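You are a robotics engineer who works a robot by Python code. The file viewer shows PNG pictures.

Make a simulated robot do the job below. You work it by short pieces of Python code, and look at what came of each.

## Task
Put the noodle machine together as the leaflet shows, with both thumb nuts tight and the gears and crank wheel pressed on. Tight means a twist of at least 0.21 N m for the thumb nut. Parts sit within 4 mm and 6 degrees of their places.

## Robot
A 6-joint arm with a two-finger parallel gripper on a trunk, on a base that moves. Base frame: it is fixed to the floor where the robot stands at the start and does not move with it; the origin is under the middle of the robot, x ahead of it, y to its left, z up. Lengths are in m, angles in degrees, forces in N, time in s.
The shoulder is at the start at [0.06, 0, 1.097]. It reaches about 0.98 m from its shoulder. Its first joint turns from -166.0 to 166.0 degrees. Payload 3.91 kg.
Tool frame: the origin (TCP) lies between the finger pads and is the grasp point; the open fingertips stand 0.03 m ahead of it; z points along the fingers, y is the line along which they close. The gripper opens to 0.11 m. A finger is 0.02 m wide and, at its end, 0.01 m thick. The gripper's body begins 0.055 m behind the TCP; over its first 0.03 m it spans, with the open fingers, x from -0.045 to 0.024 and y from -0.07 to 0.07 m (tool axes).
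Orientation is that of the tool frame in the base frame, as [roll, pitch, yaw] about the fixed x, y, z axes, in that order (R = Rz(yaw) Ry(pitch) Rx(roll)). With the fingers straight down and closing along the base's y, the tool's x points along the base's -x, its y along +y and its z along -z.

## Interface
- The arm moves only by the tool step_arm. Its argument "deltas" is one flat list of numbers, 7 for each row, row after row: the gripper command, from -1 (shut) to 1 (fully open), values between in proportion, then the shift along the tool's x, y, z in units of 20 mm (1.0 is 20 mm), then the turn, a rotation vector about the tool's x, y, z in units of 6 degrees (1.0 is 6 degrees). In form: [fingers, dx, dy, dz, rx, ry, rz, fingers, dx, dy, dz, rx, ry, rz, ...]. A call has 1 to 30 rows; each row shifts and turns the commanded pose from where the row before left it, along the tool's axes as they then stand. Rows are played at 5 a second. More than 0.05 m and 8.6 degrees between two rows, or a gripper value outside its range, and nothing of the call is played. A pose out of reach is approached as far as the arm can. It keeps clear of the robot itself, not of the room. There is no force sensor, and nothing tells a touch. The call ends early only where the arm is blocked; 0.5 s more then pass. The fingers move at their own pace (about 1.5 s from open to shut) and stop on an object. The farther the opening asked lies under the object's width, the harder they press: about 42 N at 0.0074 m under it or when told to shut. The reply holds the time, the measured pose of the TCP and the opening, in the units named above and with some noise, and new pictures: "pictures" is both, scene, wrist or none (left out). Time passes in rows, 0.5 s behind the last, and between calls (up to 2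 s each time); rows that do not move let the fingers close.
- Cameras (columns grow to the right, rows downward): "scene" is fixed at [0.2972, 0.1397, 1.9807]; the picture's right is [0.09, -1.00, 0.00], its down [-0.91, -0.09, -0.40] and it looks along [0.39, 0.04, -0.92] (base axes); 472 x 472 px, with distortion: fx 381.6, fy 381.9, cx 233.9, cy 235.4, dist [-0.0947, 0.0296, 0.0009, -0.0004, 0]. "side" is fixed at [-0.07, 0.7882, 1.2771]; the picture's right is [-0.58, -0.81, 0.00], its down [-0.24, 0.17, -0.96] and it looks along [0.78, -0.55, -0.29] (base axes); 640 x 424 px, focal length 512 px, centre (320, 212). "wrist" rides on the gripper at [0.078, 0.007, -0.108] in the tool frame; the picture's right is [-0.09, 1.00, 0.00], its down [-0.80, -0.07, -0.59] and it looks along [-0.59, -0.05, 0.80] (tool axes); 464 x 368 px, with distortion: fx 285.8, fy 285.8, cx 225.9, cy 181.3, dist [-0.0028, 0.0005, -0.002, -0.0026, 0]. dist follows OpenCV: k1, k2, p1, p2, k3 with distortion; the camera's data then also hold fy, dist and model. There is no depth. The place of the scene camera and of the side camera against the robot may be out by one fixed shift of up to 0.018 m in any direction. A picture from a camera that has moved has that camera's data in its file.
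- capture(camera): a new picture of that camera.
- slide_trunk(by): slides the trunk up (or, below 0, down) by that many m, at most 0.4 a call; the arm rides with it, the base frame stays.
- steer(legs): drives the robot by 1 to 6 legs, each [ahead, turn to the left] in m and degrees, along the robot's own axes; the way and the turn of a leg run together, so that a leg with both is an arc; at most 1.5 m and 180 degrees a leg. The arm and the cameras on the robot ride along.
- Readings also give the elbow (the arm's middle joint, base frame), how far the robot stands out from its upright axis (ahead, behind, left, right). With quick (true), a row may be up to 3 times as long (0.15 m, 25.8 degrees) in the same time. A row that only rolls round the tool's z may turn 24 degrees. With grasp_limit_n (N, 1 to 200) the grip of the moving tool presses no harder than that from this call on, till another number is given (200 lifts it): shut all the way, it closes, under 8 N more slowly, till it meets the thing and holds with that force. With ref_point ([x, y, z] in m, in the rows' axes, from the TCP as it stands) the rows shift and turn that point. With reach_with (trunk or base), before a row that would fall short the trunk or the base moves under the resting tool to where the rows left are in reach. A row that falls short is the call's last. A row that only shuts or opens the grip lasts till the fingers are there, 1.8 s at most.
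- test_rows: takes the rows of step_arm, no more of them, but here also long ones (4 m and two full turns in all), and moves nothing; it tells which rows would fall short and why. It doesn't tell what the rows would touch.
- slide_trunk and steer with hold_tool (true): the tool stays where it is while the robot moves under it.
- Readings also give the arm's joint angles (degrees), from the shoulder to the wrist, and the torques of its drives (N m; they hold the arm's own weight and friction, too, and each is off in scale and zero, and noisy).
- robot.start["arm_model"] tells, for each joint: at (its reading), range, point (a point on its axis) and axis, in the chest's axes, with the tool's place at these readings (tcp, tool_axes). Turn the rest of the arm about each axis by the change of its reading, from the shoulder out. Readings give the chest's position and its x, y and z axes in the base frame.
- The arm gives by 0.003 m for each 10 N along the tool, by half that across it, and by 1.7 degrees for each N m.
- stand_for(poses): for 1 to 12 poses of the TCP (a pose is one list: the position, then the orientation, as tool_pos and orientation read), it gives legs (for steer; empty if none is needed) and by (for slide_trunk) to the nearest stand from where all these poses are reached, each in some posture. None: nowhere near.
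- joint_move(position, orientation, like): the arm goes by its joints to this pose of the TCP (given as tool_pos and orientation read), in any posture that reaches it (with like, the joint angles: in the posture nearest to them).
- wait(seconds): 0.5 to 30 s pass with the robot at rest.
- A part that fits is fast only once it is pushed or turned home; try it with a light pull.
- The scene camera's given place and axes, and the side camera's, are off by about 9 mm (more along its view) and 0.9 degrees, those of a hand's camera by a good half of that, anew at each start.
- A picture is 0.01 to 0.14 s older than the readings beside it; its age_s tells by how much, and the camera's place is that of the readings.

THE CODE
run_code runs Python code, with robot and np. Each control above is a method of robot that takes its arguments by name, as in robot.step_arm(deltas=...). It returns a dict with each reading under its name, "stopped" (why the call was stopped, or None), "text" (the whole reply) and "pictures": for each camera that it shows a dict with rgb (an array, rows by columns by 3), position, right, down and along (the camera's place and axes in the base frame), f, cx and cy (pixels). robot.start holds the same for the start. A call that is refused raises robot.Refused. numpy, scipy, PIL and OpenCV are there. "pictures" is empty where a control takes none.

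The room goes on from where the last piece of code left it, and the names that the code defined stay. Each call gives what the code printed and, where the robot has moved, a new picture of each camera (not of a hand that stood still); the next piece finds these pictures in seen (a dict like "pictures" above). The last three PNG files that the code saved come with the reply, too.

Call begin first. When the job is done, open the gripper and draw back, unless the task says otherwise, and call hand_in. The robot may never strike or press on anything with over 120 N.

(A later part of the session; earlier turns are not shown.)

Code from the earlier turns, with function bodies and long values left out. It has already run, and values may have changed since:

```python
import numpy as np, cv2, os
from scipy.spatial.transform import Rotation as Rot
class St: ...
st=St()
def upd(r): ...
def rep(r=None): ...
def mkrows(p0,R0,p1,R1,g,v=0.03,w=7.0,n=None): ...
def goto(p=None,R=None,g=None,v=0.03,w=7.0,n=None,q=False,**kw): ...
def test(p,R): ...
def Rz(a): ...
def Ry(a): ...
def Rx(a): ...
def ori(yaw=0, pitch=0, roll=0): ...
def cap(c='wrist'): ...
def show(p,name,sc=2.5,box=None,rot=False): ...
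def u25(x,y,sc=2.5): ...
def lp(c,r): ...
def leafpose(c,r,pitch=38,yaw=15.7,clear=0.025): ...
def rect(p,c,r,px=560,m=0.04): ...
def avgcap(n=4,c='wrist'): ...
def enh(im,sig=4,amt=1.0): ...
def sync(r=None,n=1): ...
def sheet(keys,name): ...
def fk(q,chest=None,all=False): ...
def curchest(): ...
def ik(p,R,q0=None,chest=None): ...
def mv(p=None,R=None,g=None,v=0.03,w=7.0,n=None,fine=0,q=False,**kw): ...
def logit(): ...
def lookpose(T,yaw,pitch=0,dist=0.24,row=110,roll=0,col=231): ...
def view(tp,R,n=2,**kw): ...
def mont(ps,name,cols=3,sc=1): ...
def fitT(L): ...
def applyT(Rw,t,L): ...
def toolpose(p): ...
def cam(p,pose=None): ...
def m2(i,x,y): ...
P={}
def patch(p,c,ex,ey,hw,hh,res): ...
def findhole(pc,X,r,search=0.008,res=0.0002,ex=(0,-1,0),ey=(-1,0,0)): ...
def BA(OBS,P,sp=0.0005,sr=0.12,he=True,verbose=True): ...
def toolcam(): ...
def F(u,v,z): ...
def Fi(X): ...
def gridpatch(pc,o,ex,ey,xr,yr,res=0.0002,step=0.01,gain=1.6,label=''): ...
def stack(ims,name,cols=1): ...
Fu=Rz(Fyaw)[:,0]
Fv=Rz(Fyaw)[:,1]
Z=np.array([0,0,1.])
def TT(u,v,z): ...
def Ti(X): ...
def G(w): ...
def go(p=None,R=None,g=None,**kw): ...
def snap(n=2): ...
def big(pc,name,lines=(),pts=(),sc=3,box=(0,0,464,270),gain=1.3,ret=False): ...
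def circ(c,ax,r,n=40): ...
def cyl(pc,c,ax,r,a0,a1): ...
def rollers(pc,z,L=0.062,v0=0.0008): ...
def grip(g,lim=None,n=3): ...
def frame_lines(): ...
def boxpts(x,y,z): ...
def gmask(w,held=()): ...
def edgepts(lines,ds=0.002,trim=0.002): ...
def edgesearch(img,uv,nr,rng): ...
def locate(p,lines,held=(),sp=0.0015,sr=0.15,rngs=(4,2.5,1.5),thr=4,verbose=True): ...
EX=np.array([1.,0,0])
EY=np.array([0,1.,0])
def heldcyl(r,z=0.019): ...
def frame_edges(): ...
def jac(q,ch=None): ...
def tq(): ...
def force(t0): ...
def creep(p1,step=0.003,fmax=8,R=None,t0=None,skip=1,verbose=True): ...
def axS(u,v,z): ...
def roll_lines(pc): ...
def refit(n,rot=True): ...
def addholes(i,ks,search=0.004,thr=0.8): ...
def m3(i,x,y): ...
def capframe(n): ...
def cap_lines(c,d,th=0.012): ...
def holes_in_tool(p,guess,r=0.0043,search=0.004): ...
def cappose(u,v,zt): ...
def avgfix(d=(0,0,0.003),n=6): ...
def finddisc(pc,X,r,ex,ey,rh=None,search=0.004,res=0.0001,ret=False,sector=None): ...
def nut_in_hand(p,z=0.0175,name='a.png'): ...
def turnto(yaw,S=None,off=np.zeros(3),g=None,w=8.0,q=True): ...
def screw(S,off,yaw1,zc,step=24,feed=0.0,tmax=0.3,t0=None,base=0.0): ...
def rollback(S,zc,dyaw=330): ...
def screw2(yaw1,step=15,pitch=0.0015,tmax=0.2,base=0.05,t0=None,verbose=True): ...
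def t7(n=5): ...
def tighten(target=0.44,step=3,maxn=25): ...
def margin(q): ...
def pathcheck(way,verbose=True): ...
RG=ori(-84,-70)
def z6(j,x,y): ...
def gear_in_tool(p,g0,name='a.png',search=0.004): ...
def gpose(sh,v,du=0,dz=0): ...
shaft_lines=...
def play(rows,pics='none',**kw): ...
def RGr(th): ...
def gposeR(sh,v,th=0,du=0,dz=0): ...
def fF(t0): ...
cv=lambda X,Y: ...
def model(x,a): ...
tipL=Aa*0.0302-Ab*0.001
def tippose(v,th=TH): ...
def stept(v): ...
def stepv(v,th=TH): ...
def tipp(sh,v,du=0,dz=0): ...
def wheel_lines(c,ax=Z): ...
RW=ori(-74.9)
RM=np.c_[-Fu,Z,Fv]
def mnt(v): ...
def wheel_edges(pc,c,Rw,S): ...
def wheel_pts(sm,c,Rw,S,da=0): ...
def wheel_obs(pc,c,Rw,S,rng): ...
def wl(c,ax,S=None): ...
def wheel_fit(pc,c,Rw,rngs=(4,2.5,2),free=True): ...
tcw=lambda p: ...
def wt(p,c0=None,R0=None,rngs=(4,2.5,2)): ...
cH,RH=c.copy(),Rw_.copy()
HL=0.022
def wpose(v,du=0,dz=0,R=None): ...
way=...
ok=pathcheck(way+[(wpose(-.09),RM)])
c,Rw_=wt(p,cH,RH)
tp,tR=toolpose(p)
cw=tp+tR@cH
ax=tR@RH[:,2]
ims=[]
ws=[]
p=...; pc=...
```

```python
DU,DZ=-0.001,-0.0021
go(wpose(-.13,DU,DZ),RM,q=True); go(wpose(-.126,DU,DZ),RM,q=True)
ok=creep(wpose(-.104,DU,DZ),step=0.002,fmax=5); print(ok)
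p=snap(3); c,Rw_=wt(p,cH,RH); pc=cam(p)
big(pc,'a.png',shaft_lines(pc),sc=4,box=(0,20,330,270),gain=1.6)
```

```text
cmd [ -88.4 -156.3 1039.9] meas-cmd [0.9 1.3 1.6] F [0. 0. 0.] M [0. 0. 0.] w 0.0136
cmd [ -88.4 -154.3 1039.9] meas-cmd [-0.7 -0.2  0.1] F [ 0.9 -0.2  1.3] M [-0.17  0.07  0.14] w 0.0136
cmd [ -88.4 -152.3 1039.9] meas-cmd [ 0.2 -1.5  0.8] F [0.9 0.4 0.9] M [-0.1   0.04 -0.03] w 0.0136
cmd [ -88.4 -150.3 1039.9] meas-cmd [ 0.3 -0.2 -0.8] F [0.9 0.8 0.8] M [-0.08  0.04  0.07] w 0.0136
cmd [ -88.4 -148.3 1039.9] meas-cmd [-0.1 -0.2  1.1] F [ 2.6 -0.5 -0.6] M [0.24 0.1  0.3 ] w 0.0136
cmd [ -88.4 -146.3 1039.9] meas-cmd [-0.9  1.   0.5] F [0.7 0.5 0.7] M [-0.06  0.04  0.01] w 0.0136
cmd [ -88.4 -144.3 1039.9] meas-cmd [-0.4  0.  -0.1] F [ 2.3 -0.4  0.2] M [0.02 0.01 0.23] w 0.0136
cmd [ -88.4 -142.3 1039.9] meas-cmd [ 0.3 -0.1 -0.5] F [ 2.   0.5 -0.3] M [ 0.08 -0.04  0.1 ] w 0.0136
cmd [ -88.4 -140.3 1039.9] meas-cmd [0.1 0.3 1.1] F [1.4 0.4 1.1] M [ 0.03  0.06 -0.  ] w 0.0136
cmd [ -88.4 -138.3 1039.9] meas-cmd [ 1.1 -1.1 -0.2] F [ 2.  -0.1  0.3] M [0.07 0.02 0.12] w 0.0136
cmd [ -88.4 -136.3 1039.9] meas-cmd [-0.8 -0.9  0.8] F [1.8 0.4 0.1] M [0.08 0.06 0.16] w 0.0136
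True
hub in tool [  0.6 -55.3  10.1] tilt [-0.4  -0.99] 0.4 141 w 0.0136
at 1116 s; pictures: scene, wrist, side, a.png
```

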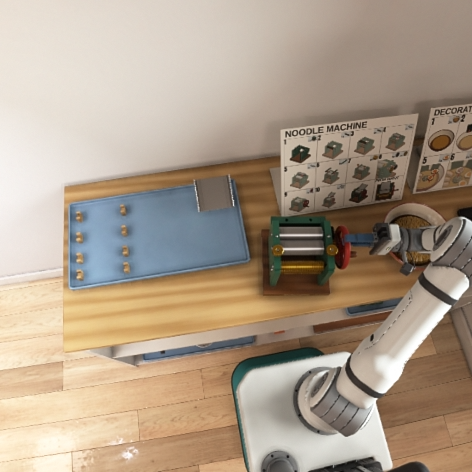

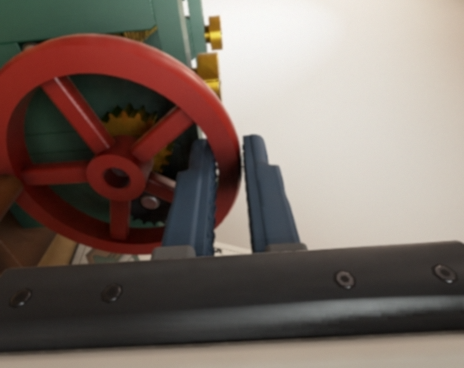

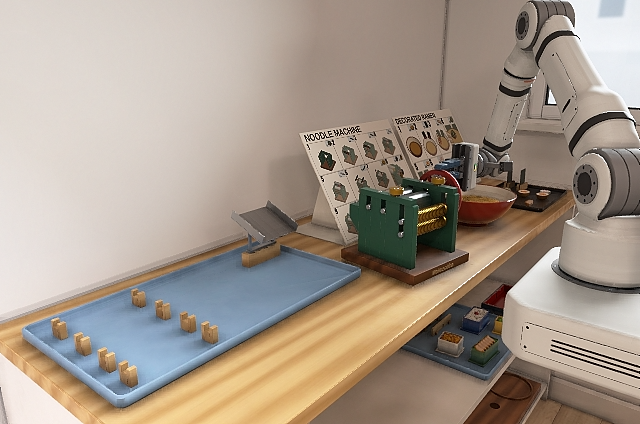

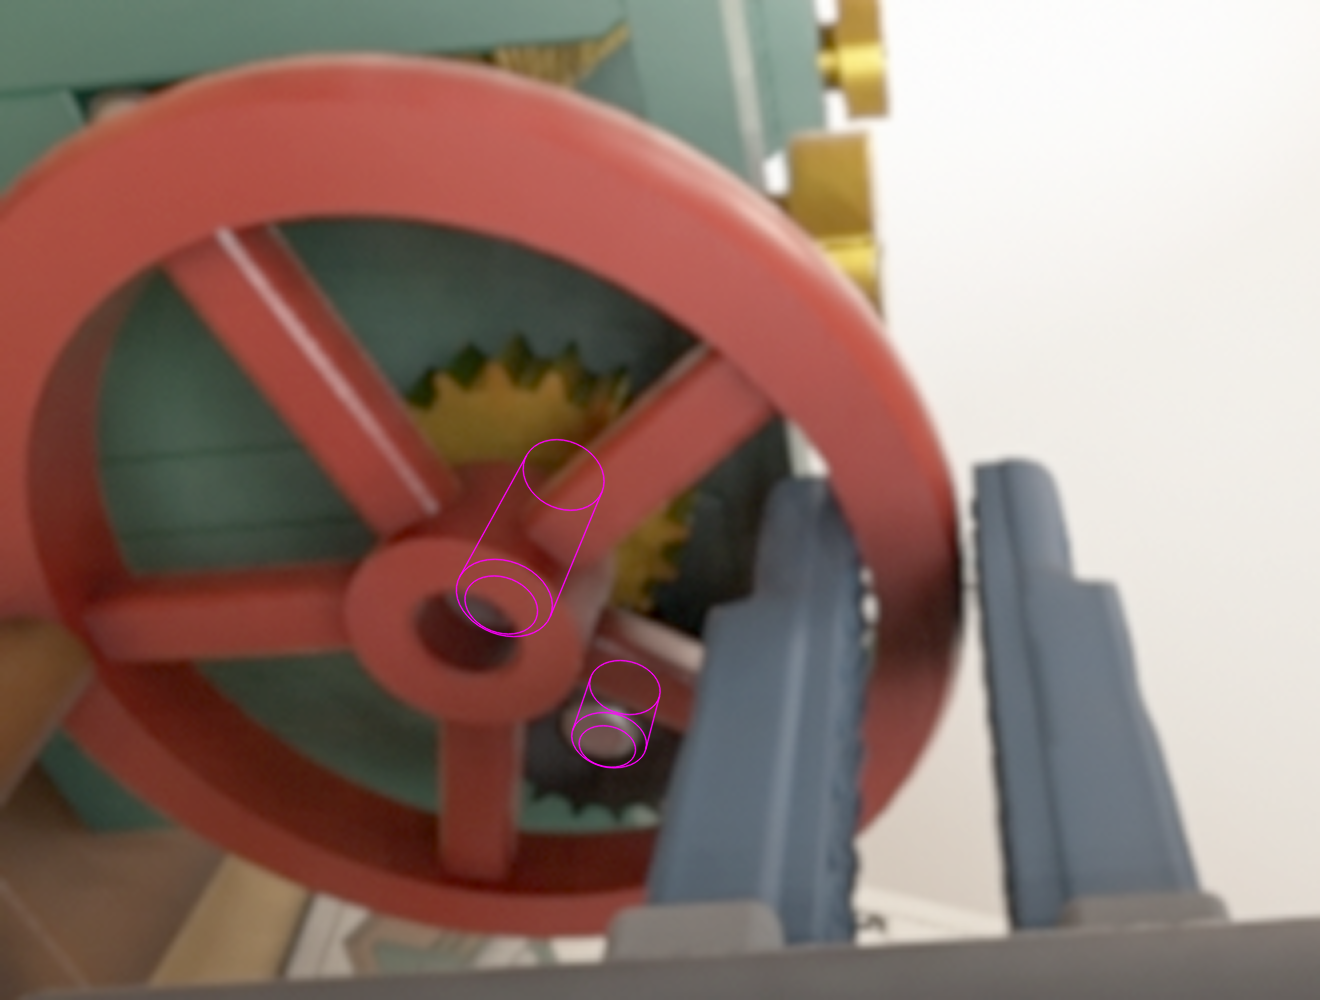

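```python
DU=-0.0013
ok=creep(wpose(-.088,DU,DZ),step=0.0016,fmax=8,t0=st.t0); print(ok)
print('hub inner face',np.round(Fi(st.mp+st.mR@(cH-RH[:,2]*HL))*1e3,1))
p=snap(3); c,Rw_=wt(p,cH,RH); pc=cam(p)
big(pc,'a.png',sc=4,box=(0,20,330,270),gain=1.8)
```

```text
cmd [ -88.4 -134.8 1039.9] meas-cmd [-0.8  0.6  0.3] F [0.1 0.4 0.3] M [-0.    0.04 -0.  ] w 0.0136
cmd [ -88.4 -133.4 1039.9] meas-cmd [ 0.  -1.2  1.2] F [-0.1  0.8  0.6] M [0.04 0.08 0.08] w 0.0136
cmd [ -88.5 -131.9 1039.9] meas-cmd [ 0.  -1.9  0.8] F [0.7 0.  0.4] M [-0.01  0.06 -0.01] w 0.0136
cmd [ -88.5 -130.5 1039.9] meas-cmd [-0.  -0.4  0.1] F [ 1.8 -0.2 -1.4] M [0.21 0.11 0.22] w 0.0136
cmd [ -88.5 -129.  1039.9] meas-cmd [ 0.5  0.3 -0.2] F [ 1.1  0.8 -0.8] M [0.21 0.07 0.06] w 0.0136
cmd [ -88.6 -127.5 1039.9] meas-cmd [0.7 0.  0.9] F [ 0.  -0.7 -2. ] M [ 0.11  0.11 -0.04] w 0.0136
cmd [ -88.6 -126.1 1039.9] meas-cmd [ 0.8 -1.4  0.9] F [ 1.3  3.7 -1.9] M [ 0.11  0.06 -0.1 ] w 0.0136
cmd [ -88.6 -124.6 1039.9] meas-cmd [ 0.8 -2.9  0.9] F [ 2.1  5.7 -1.6] M [0.14 0.05 0.05] w 0.0136
cmd [ -88.6 -123.2 1039.9] meas-cmd [ 0.9 -4.2  0.9] F [ 2.   9.8 -1.9] M [ 0.08 -0.02 -0.1 ] w 0.0136
contact
False
hub inner face [-88.1 -95.2 985.5]
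hub in tool [  0.8 -55.2  10.1] tilt [ 0.23 -0.5 ] 0.45 142 w 0.0136
at 1121 s; pictures: scene, wrist, side, a.png
```

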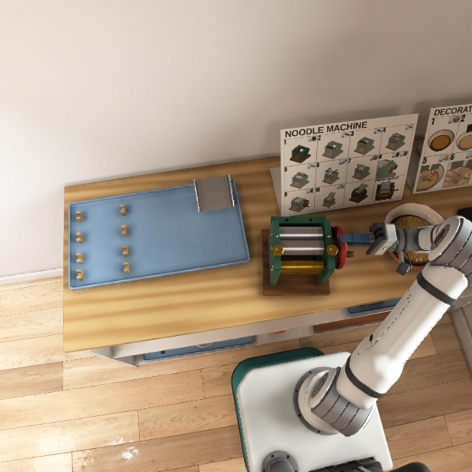

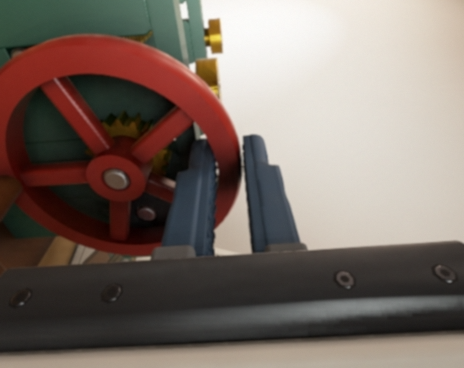

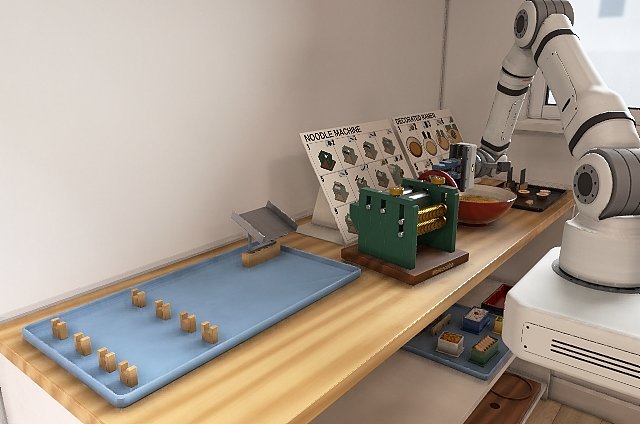

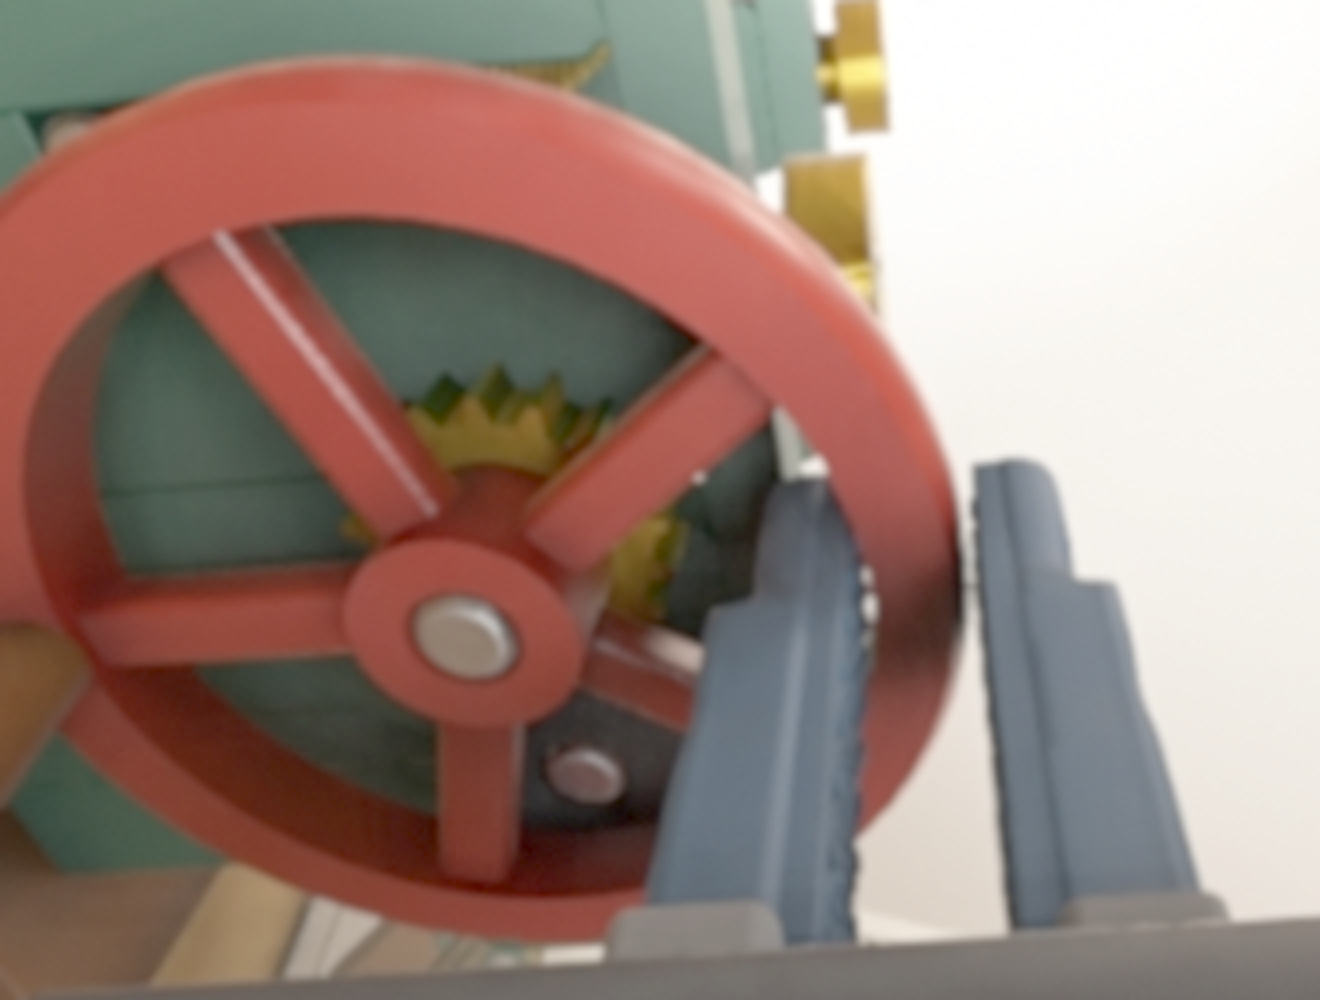

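```python
go(wpose(-.0945,DU,DZ),RM,n=2,q=True); print(np.round(fF(st.t0),1))
grip(G(0.026),n=4)
pR=snap(2)
for v in(-.10,-.107,-.115,-.125,-.135): go(wpose(v,DU,DZ),RM,n=1,q=True)
refit(5,rot=False)
# roll from RM to RG, clear of wheel and handle
def slerp(R0,R1,t): return R0@Rot.from_rotvec(Rot.from_matrix(R0.T@R1).as_rotvec()*t).as_matrix()
way=[(F(-.088,-.185,1.05),slerp(RM,RG,0.3)),(F(-.088,-.185,1.04),RG),(tipp('long',-.145),RG)]
ok=pathcheck(way)
if ok:
    for p_,R_ in way: go(p_,R_,g=G(0.015),q=True)
    for v in(-.141,-.137,-.134,-.131): go(tipp('long',v),RG,n=1,q=True)
    refit(5)
    go(tipp('long',-.128),RG)
    p=snap(3); pc=cam(p); cw=F(-.0879,-.1172,.9865)
    big(pc,'a.png',wl(cw,-Fv),sc=4,box=(70,0,390,270),gain=1.6)
```

```text
[-2.4 -0.4 -1.9]
t 1122.7 pos [0.7076, -0.1271, 1.0405] ori [90.0, 0.4, -174.0] w 0.0258 err mm [ 0.8 -0.5  0.6] deg [ 0.  -0.4  0. ] stop None
shift [0.185  0.5184 0.8407]
q [ 52.  42.   0. 108.  54. 103. -39.]
q [ 50.  37.   0. 107.  46.  94.  27.]
q [ 49.  43.   0. 108.  47.  89.  22.]
max ik err 0.00, min joint margin 9, J6 89..106, axis-to-bowl 0.078
rot [-0.0982 -0.1969 -0.2282] shift [ 0.6386 -0.4755 -0.5127] rms mm [0.5824 0.602  0.6412] deg [0.0738 0.0209 0.0471]
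t 1133.4 pos [0.7118, -0.158, 0.988] ori [179.4, -70.5, 96.7] w 0.0149 err mm [ 0.9 -0.2  0.2] deg [ 0.5 -0.1  0.1] stop None
at 1133 s; pictures: scene, wrist, side, a.png
```

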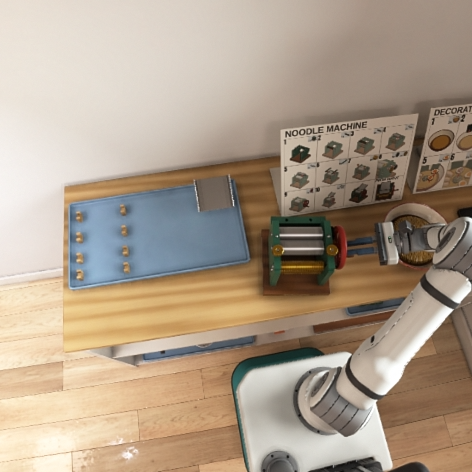

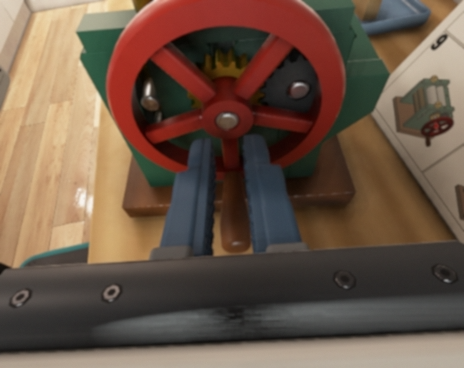

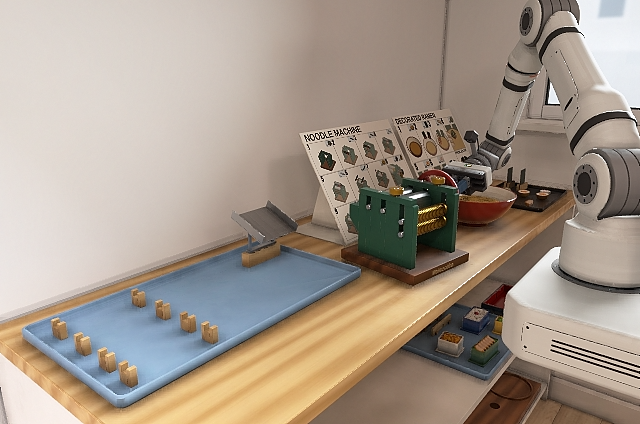

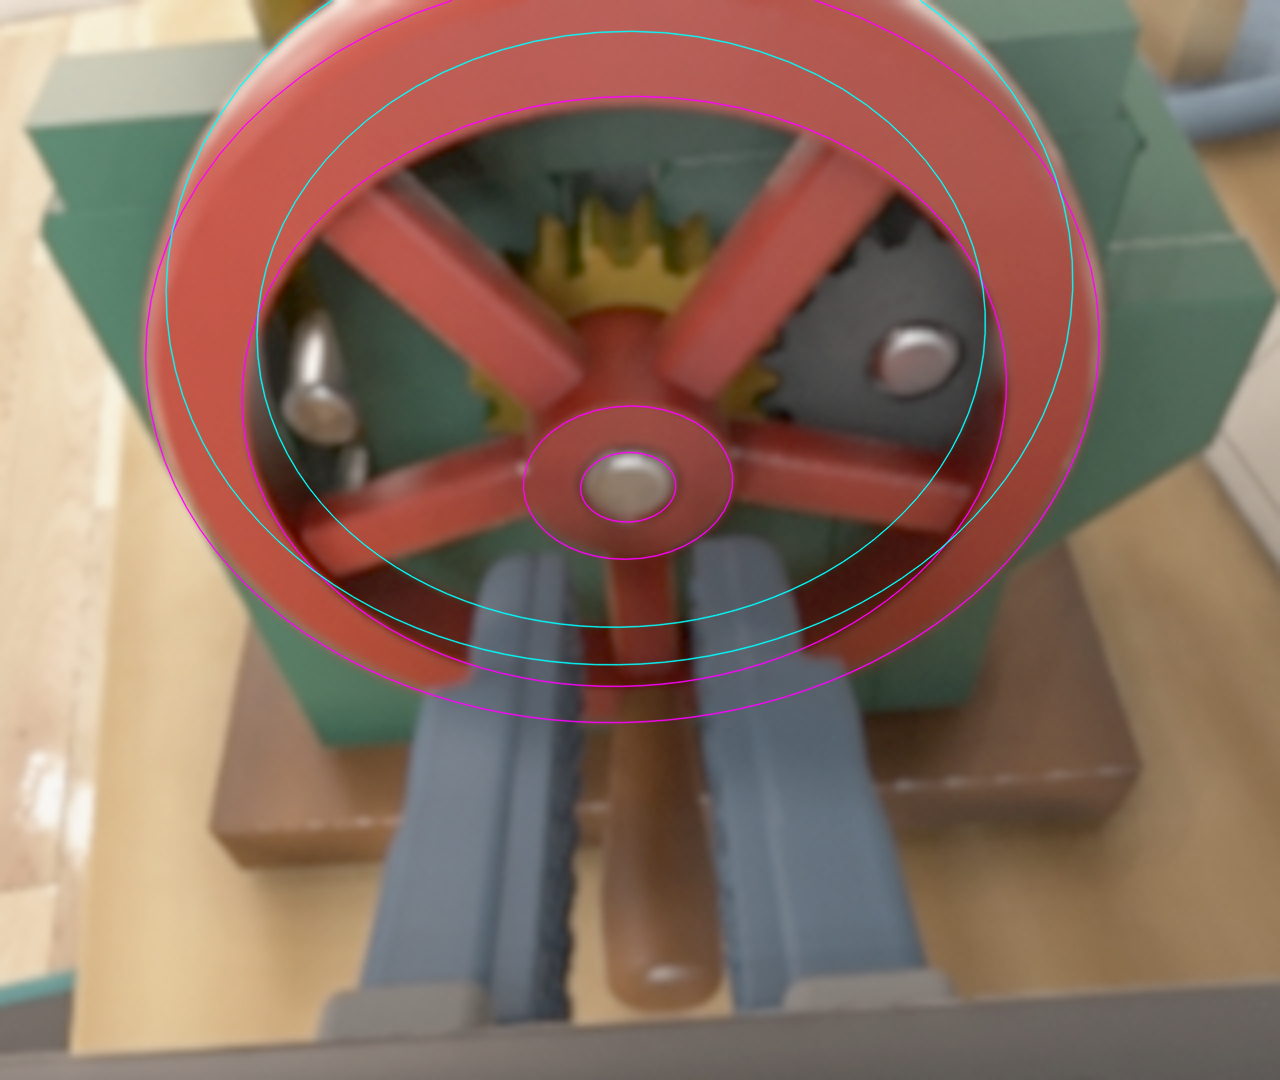

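```python
go(tipp('long',-.124,du=-0.0006),RG,n=1,q=True)
ok=creep(tipp('long',-.100,du=-0.0006),step=0.0024,fmax=33)
print(np.round(Fi(st.mp+st.mR@tipL)*1e3,1))
robot.wait(seconds=0.7)
pP=snap(2)
for v in(-.11,-.117,-.122,-.128): go(tipp('long',v,du=-0.0006),RG,n=1,q=True)
p2=snap(2)
stack([big(cam(i),None,sc=5,box=(150,60,310,200),gain=1.7,ret=True) for i in(p,pP,p2)],'a.png',2)
```

```text
cmd [ -88.5 -151.8  987.8] meas-cmd [0.9 0.5 0. ] F [0. 0. 0.] M [0. 0. 0.] w 0.0149
cmd [ -88.5 -149.4  987.8] meas-cmd [-0.7  1.   2.1] F [-0.4  0.2 -0.7] M [ 0.1   0.01 -0.05] w 0.0149
cmd [ -88.5 -147.   987.8] meas-cmd [0.5 1.3 0.7] F [-0.5 -0.  -0.2] M [-0.01 -0.05 -0.07] w 0.0149
cmd [ -88.5 -144.6  987.8] meas-cmd [-0.6 -0.3  0. ] F [-0.3  5.9  0.5] M [ 0.1  -0.05 -0.03] w 0.0148
cmd [ -88.5 -142.2  987.8] meas-cmd [-0.6 -2.6  0. ] F [ 1.5 10.1  0.7] M [ 0.03 -0.01  0.03] w 0.0147
cmd [ -88.5 -139.8  987.8] meas-cmd [-0.6 -5.   0. ] F [-0.5 14.8  0.7] M [ 0.01 -0.02  0.03] w 0.0147
cmd [ -88.5 -137.4  987.8] meas-cmd [-0.5 -7.4  0.1] F [ 3.4 20.1  1. ] M [0.31 0.11 0.24] w 0.0147
cmd [ -88.5 -135.   987.8] meas-cmd [-0.5 -9.7  0.2] F [ 0.6 26.3  2.3] M [-0.01  0.09 -0.04] w 0.0147
cmd [ -88.5 -132.6  987.8] meas-cmd [ -0.5 -12.1   0.2] F [ 0.6 31.3 -0.3] M [ 0.05  0.04 -0.04] w 0.0147
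cmd [ -88.5 -130.2  987.8] meas-cmd [ -0.5 -14.5   0.2] F [ 0.7 39.   0.7] M [-0.05  0.04 -0.09] w 0.0147
contact
[ -89.  -114.5  987. ]
at 1142 s; pictures: scene, wrist, side, a.png
```

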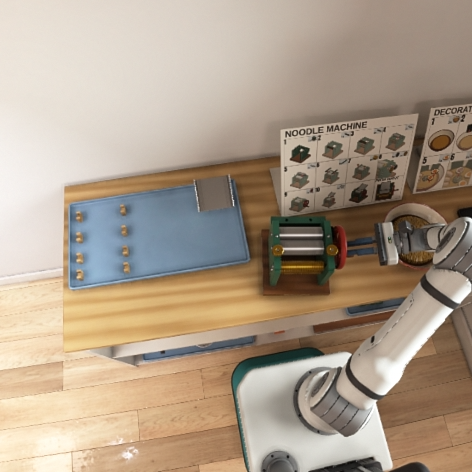

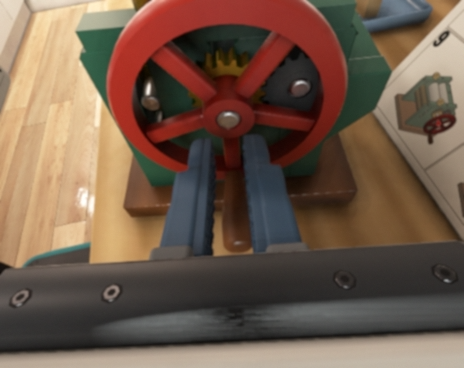

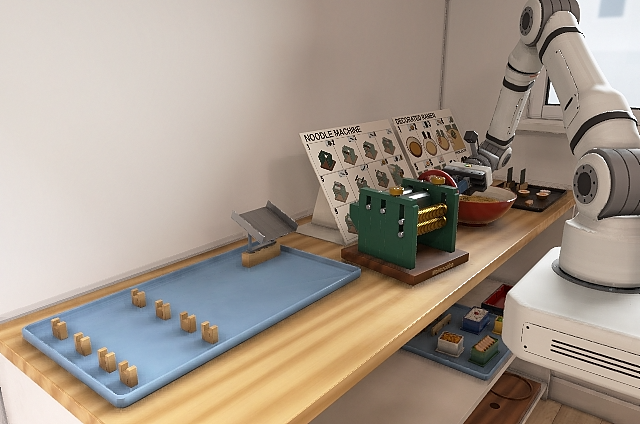

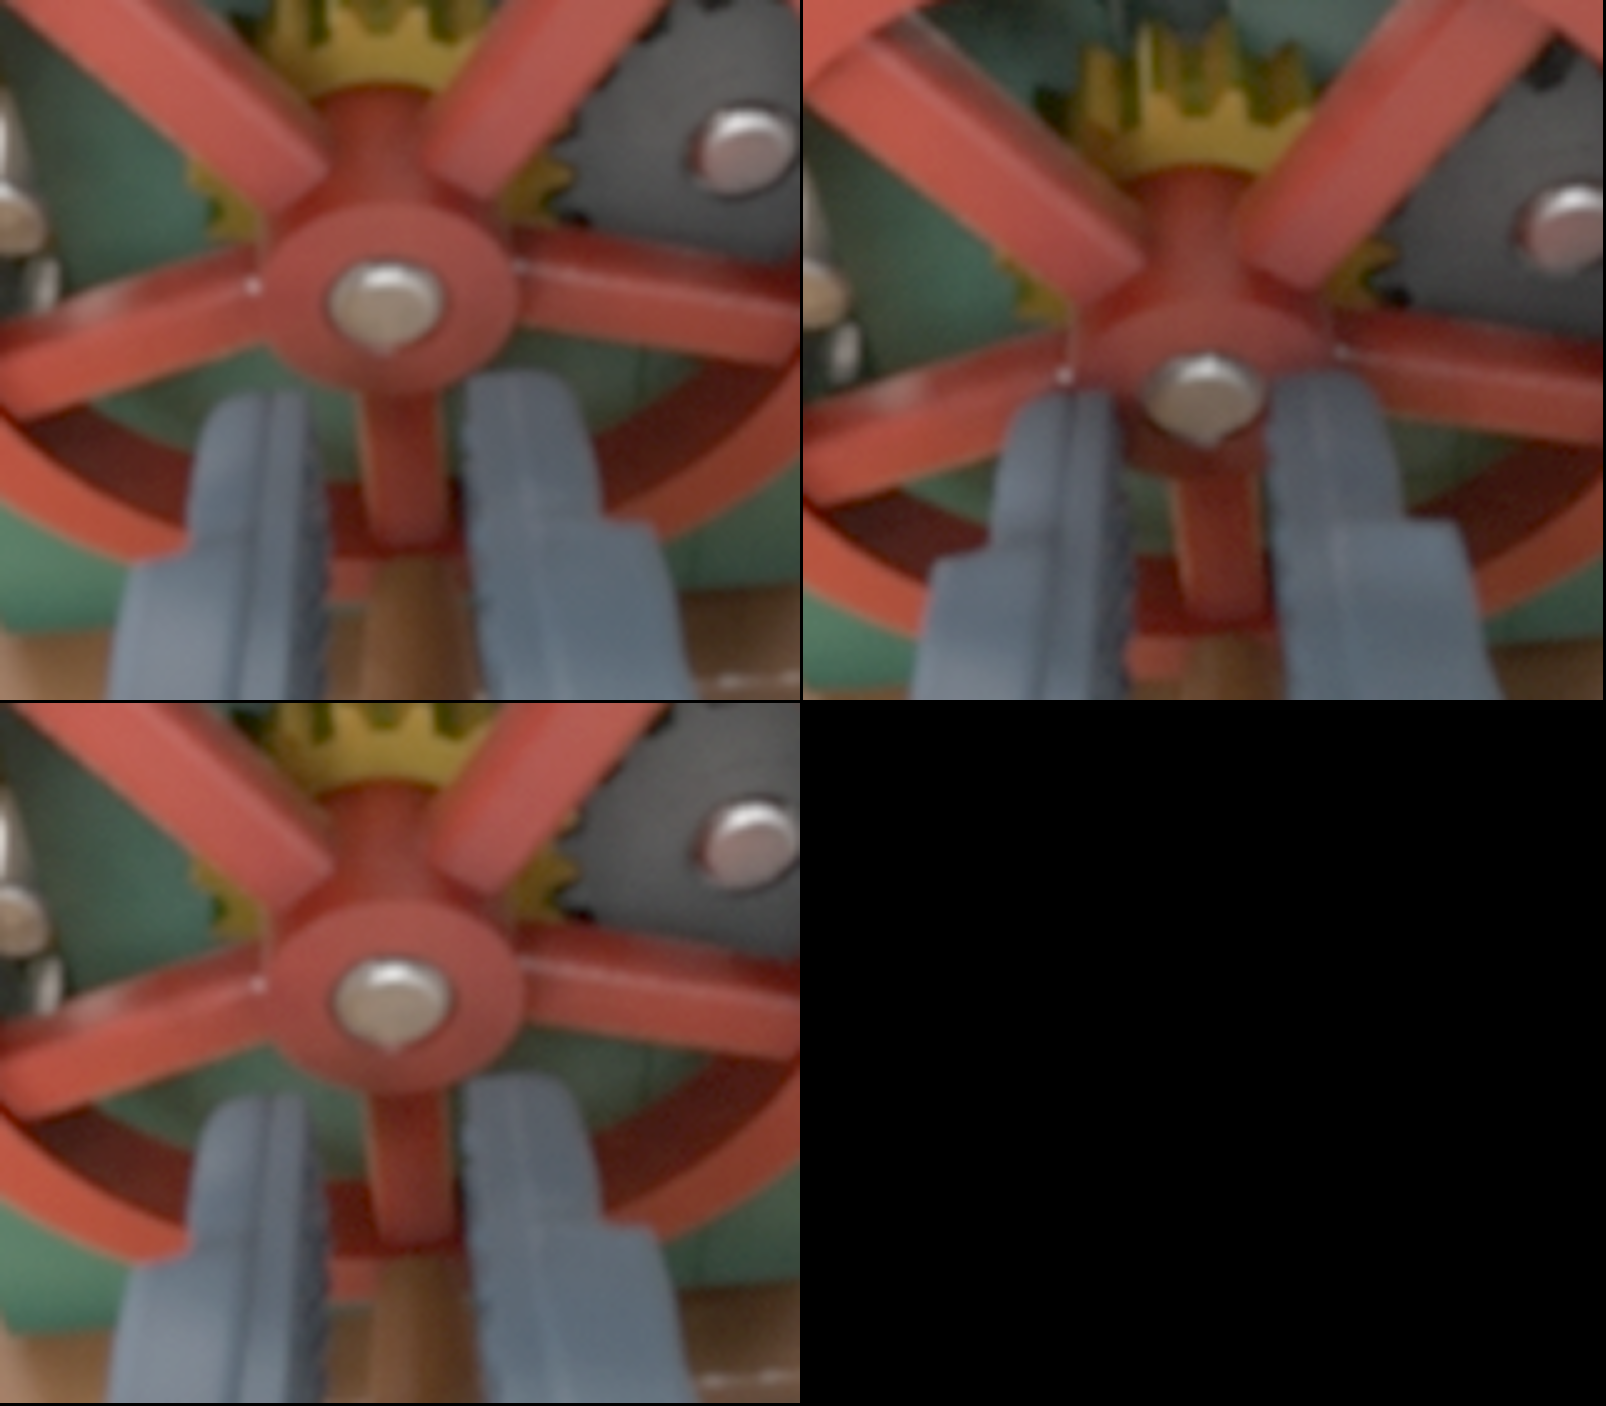

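```python
grip(G(0.037),n=4)
go(tipp('long',-.122,du=-0.0006,dz=0.002),RG,n=1,q=True)
ok=creep(tipp('long',-.1112,du=-0.0006,dz=0.002),step=0.0027,fmax=5)
t0=st.t0
grip(-1,lim=25,n=5); print(np.round(fF(t0),1))
ims=[snap(2)]
v0=Fi(st.p+st.R@tipL)[1]
for dv in(0.0012,0.0024,0.0036):
    goto(tipp('long',v0-dv,du=-0.0006,dz=0.002),RG,n=1,q=True); f=fF(t0); ims.append(snap(2))
    print('cmd',round((v0-dv)*1e3,1),'tip',np.round(Fi(st.mp+st.mR@tipL)*1e3,1),'F',np.round(f,1),st.last['width'])
    if f[1]<-6: break
stack([big(cam(i),None,sc=6,box=(180,70,320,180),gain=1.7,ret=True) for i in ims],'a.png',2)
```

```text
t 1142.9 pos [0.71, -0.1567, 0.9872] ori [-179.3, -70.0, 95.4] w 0.0368 err mm [-0.3  1.2 -0.6] deg [-0.   0.2  0.1] stop None
cmd [ -88.5 -149.5  989.8] meas-cmd [-1.   1.4 -1.4] F [0. 0. 0.] M [0. 0. 0.] w 0.0368
cmd [ -88.5 -146.8  989.8] meas-cmd [0.8 1.  0.8] F [ 1.1 -0.9 -0.9] M [0.24 0.12 0.22] w 0.0368
cmd [ -88.5 -144.1  989.8] meas-cmd [0.3 0.4 0.1] F [ 0.8  0.5 -1.4] M [0.19 0.02 0.11] w 0.0368
cmd [ -88.5 -141.4  989.8] meas-cmd [-1.7  1.4 -0.2] F [ 0.9  0.2 -0.3] M [0.01 0.05 0.13] w 0.0368
t 1147.1 pos [0.7084, -0.1403, 0.9924] ori [-179.4, -70.1, 95.5] w 0.0281 err mm [-0.1  0.9  2.6] deg [0.1 0.2 0.1] stop None
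[-2.4 -0.2 -1.2]
cmd -112.4 tip [ -88.6 -110.3  991.4] F [-1.5 -4.9 -2. ] 0.0281
cmd -113.6 tip [ -88.7 -110.5  991.4] F [-2.  -7.6 -2.9] 0.0281
at 1148 s; pictures: scene, wrist, side, a.png
```

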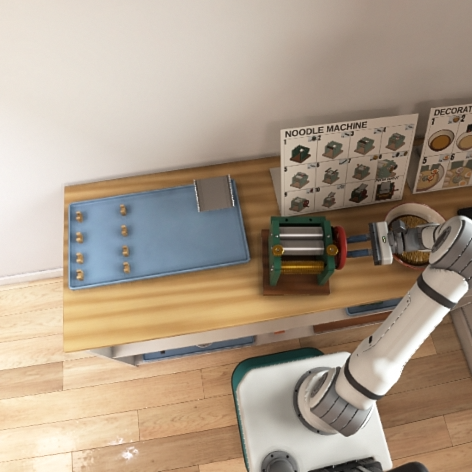

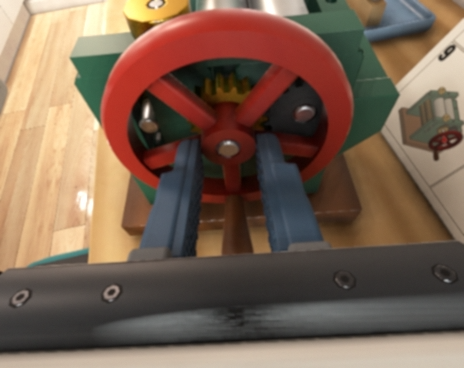

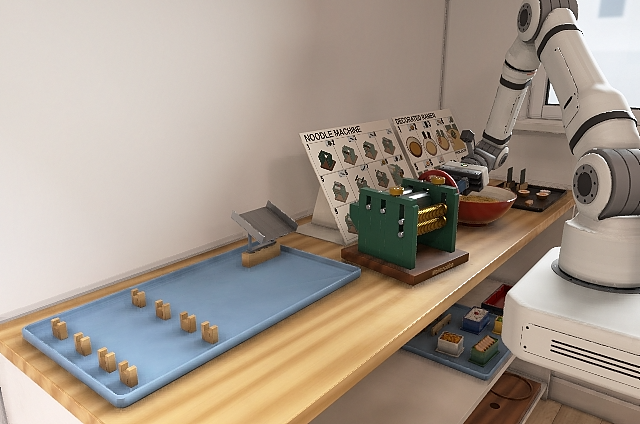

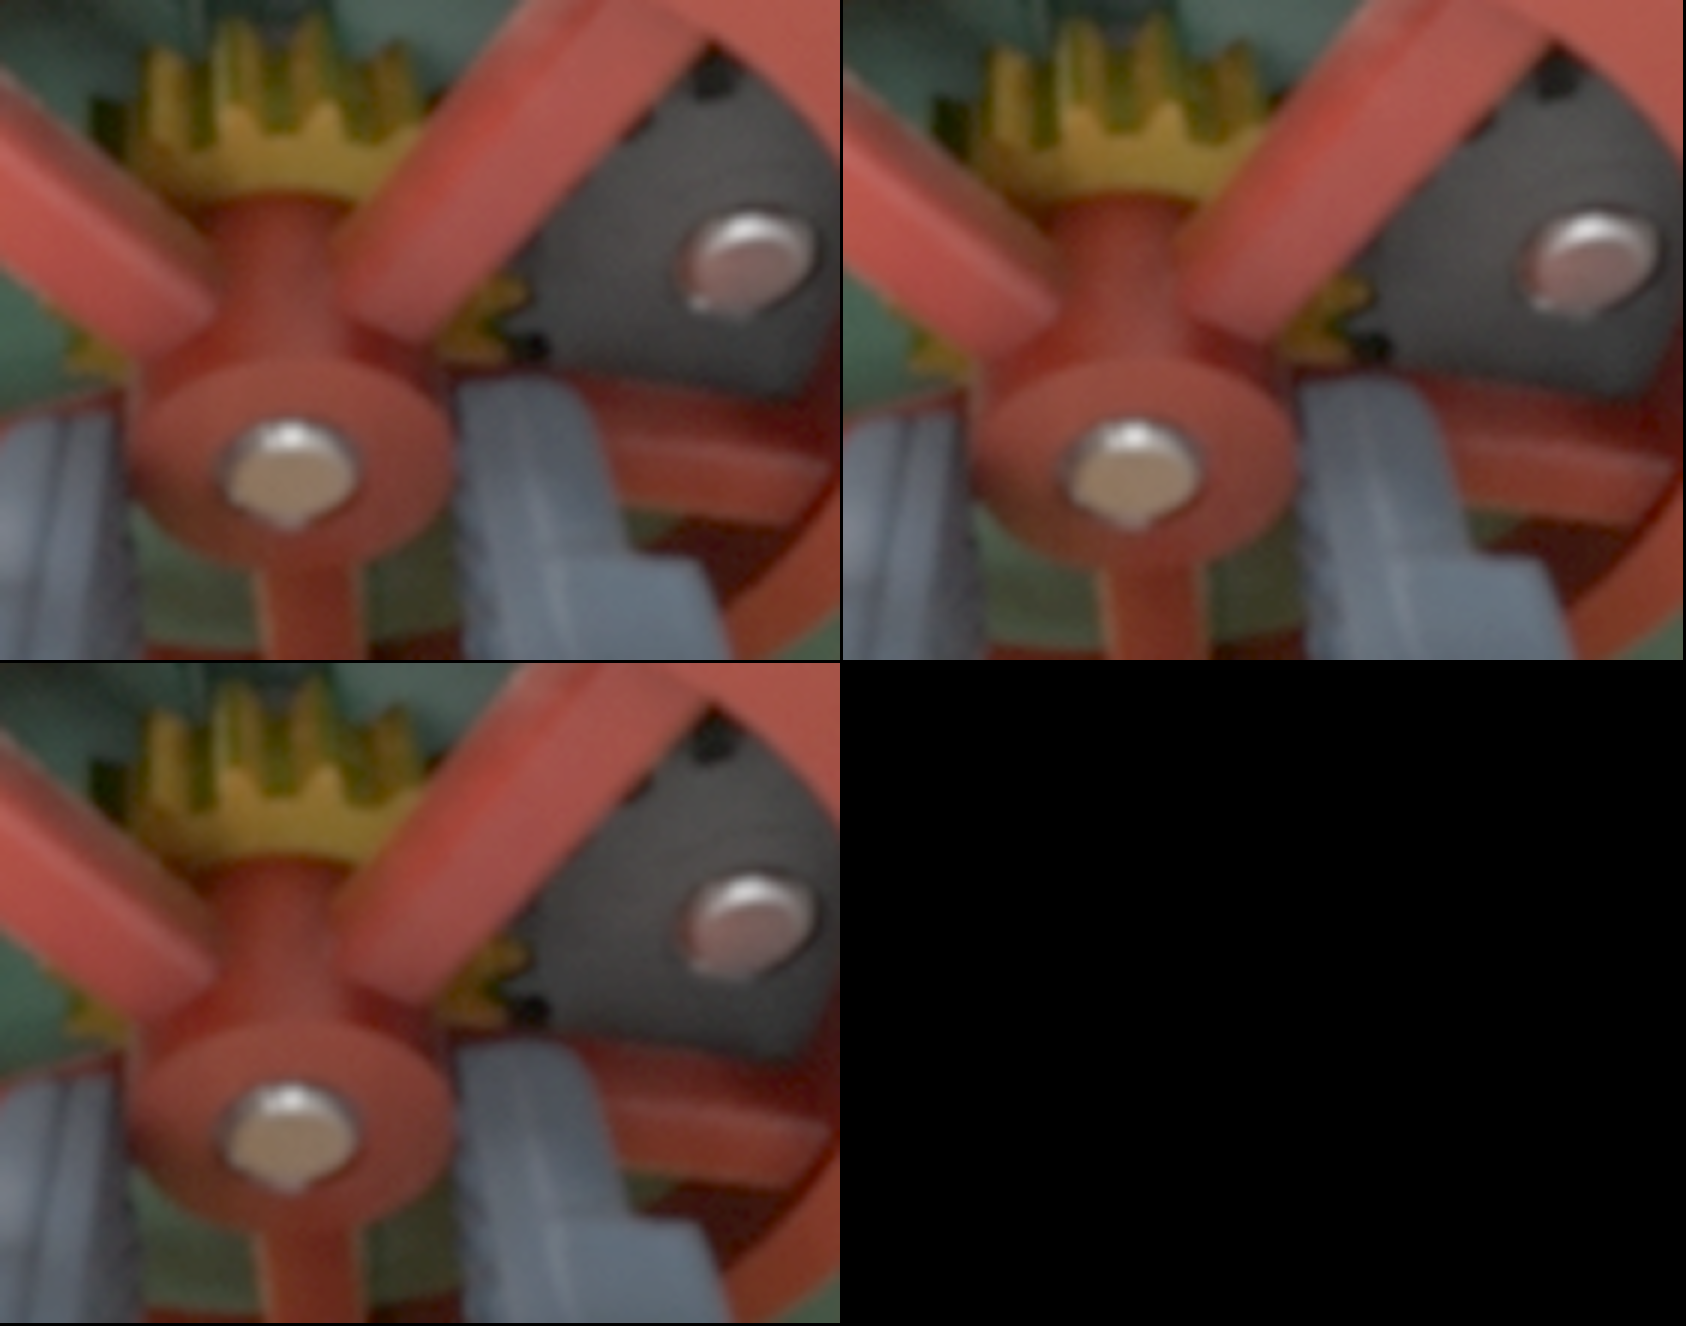

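```python
go(tipp('long',-.1105,du=-0.0006,dz=0.002),RG,n=1,q=True); print(np.round(fF(t0),1))
grip(G(0.037),lim=200,n=4)
for v in(-.116,-.122,-.126): go(tipp('long',v,du=-0.0006),RG,n=1,q=True)
grip(G(0.015),n=5)
go(tipp('long',-.123,du=-0.0006),RG,n=1,q=True)
ok=creep(tipp('long',-.102,du=-0.0006),step=0.003,fmax=26)
print(np.round(Fi(st.mp+st.mR@tipL)*1e3,1))
robot.wait(seconds=0.5)
for v in(-.112,-.12,-.13,-.145): go(tipp('long',v,du=-0.0006),RG,n=1,q=True)
go(F(-.085,-.19,1.03),RG,g=G(0.08),q=True)
p=snap(3); pc=cam(p); big(pc,'a.png',sc=4,box=(90,0,370,240),gain=1.5)
```

```text
[ 1.5  3.1 -0.7]
t 1150.0 pos [0.7071, -0.1403, 0.9901] ori [-179.2, -70.3, 95.7] w 0.0366 err mm [-1.3  0.2  0.3] deg [0.3 0.3 0.5] stop None
t 1153.4 pos [0.7097, -0.1555, 0.9874] ori [-179.2, -70.2, 95.7] w 0.0148 err mm [-0.4  0.4 -0.4] deg [0.2 0.3 0.5] stop None
cmd [ -88.5 -150.2  987.8] meas-cmd [ 1.1  0.9 -1. ] F [0. 0. 0.] M [0. 0. 0.] w 0.0148
cmd [ -88.5 -147.2  987.8] meas-cmd [-0.8  0.2 -0.3] F [ 0.2 -1.4 -1.1] M [0.29 0.04 0.06] w 0.0148
cmd [ -88.5 -144.2  987.8] meas-cmd [ 1.1 -1.1  0.4] F [0.4 5.1 1.2] M [ 0.03  0.07 -0.01] w 0.0147
cmd [ -88.5 -141.2  987.8] meas-cmd [ 1.5 -3.8  0.6] F [-2.  10.1  3.9] M [ 0.26 -0.08 -0.08] w 0.0147
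cmd [ -88.5 -138.2  987.8] meas-cmd [ 1.4 -6.8  0.6] F [ 0.5 18.2  0.4] M [ 0.27 -0.07  0.14] w 0.0147
cmd [ -88.5 -135.2  987.8] meas-cmd [ 1.4 -9.8  0.5] F [-2.6 21.8  1.8] M [ 0.12 -0.12  0.06] w 0.0147
cmd [ -88.5 -132.2  987.8] meas-cmd [  1.6 -12.7   0.6] F [ 1.1 32.1  5.9] M [0.12 0.02 0.09] w 0.0147
contact
[ -87.  -114.7  987.2]
at 1161 s; pictures: scene, wrist, side, a.png
```

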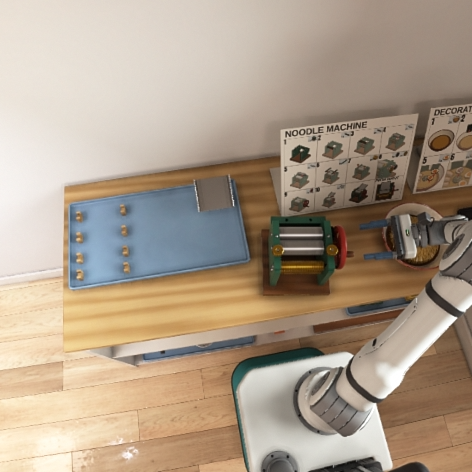

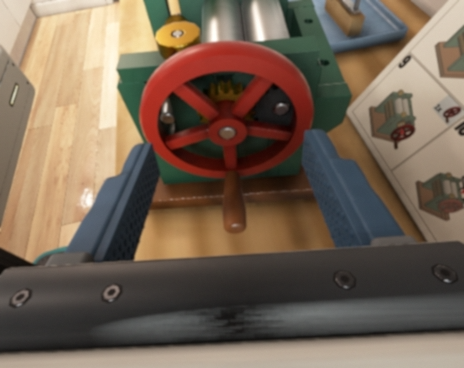

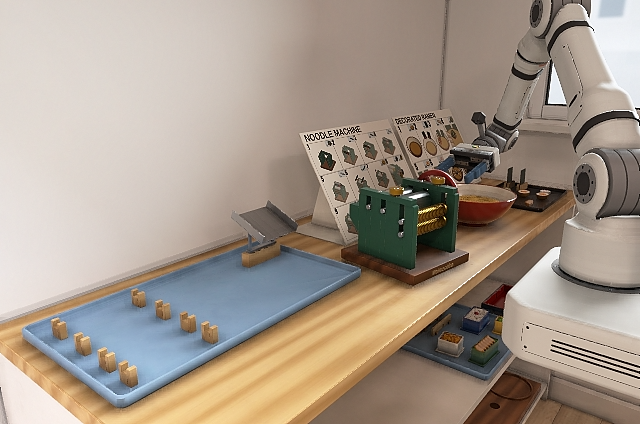

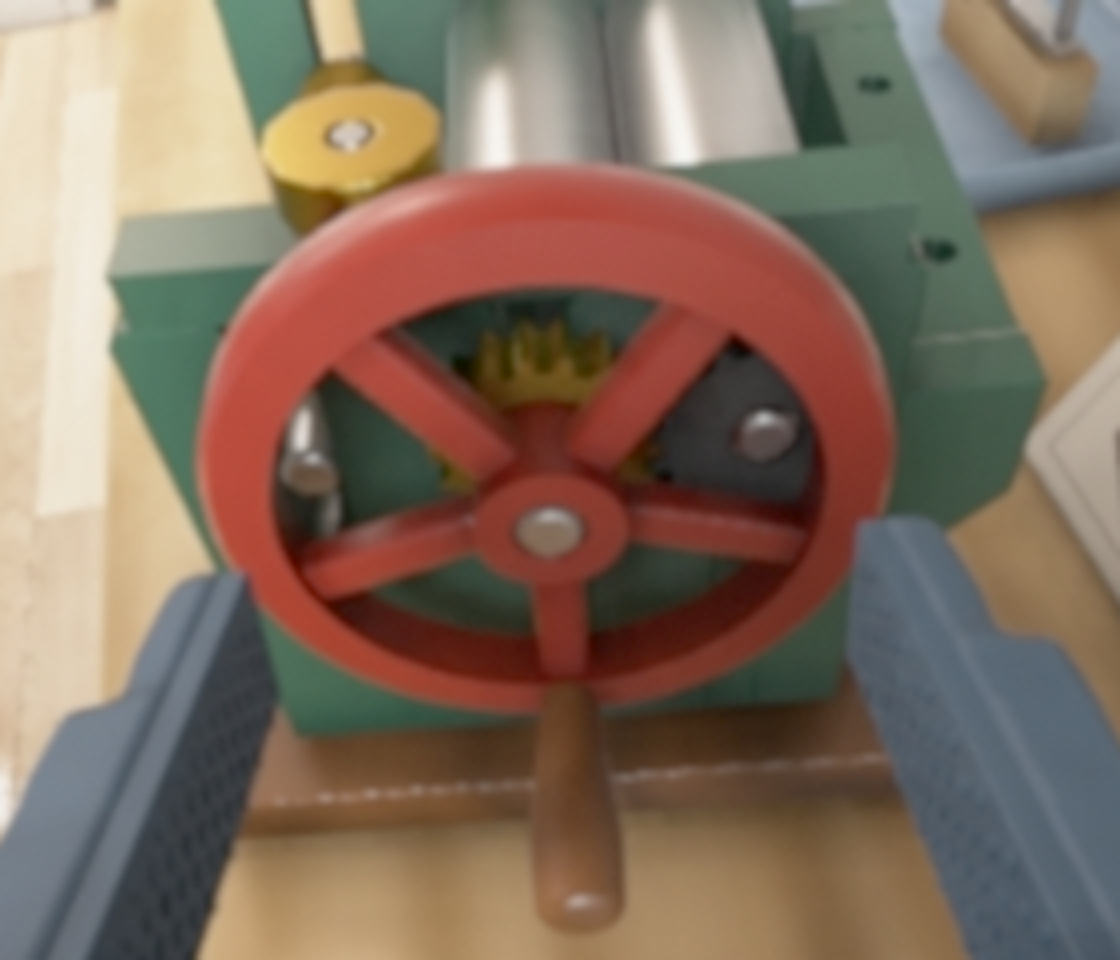

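```python
HC=F(0,0,.980)
La=lookpose(HC,6,0,dist=0.20,row=75); Lb=lookpose(HC,6,-15,dist=0.20,row=75)
print(Fi(La[0]),Fi(Lb[0]))
way=[(F(-.07,-.19,1.10),RG),(F(-.05,-.15,1.16),ori(-84,0)),(F(-.06,-.03,1.16),ori(-30,0)),(La[0]+[0,0,0.06],La[1]),La]
ok=pathcheck(way)
for p_,R_ in way[:4]: go(p_,R_,g=G(0.08),q=True)
for h_ in(0.045,0.03,0.02,0.01): go(La[0]+[0,0,h_],La[1],q=True)
refit(5)
p=snap(4); pc=cam(p); hA=p
for k in('bhL','bhR'):
    h,s_=findhole(pc,P[k],0.0043,search=0.004); print(k,np.round(Fi(h)*1e3,1),round(s_,2),np.round(Fi(finddisc(pc,h,0.0045,EX,EY)[0])*1e3,1),finddisc(pc,h,0.0045,EX,EY)[1])
big(pc,'a.png',[circ(P[k],Z,.0045) for k in('bhL','bhR')],sc=4,box=(70,0,390,200),gain=1.5)
```

```text
[ 0.0216 -0.004   1.0708] [ 0.0443 -0.004   1.0621]
q [ 49.  33.   0. 103.  48. 100.  33.]
q [ 23.   9.   0. 106.   0.  65.  77.]
q [  8.   6.   0. 110.   0.  65.  38.]
q [ 5. 18.  0. 98.  0. 64.  5.]
q [  5.  22.   0. 103.   0.  56.   5.]
max ik err 0.00, min joint margin 15, J6 56..100, axis-to-bowl 0.147
rot [0.3679 0.2927 0.2992] shift [-0.2739  0.0274  0.4165] rms mm [1.0915 0.7595 0.432 ] deg [0.0054 0.0487 0.    ]
bhL [ -0.6  34.8 980.1] 0.98 [ -0.4  35.  980.1] 0.004247975094748629
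bhR [ -0.6 -35.3 980.3] 0.98 [ -0.2 -35.3 980.3] 0.004202392687606106
at 1171 s; pictures: scene, wrist, side, a.png
```

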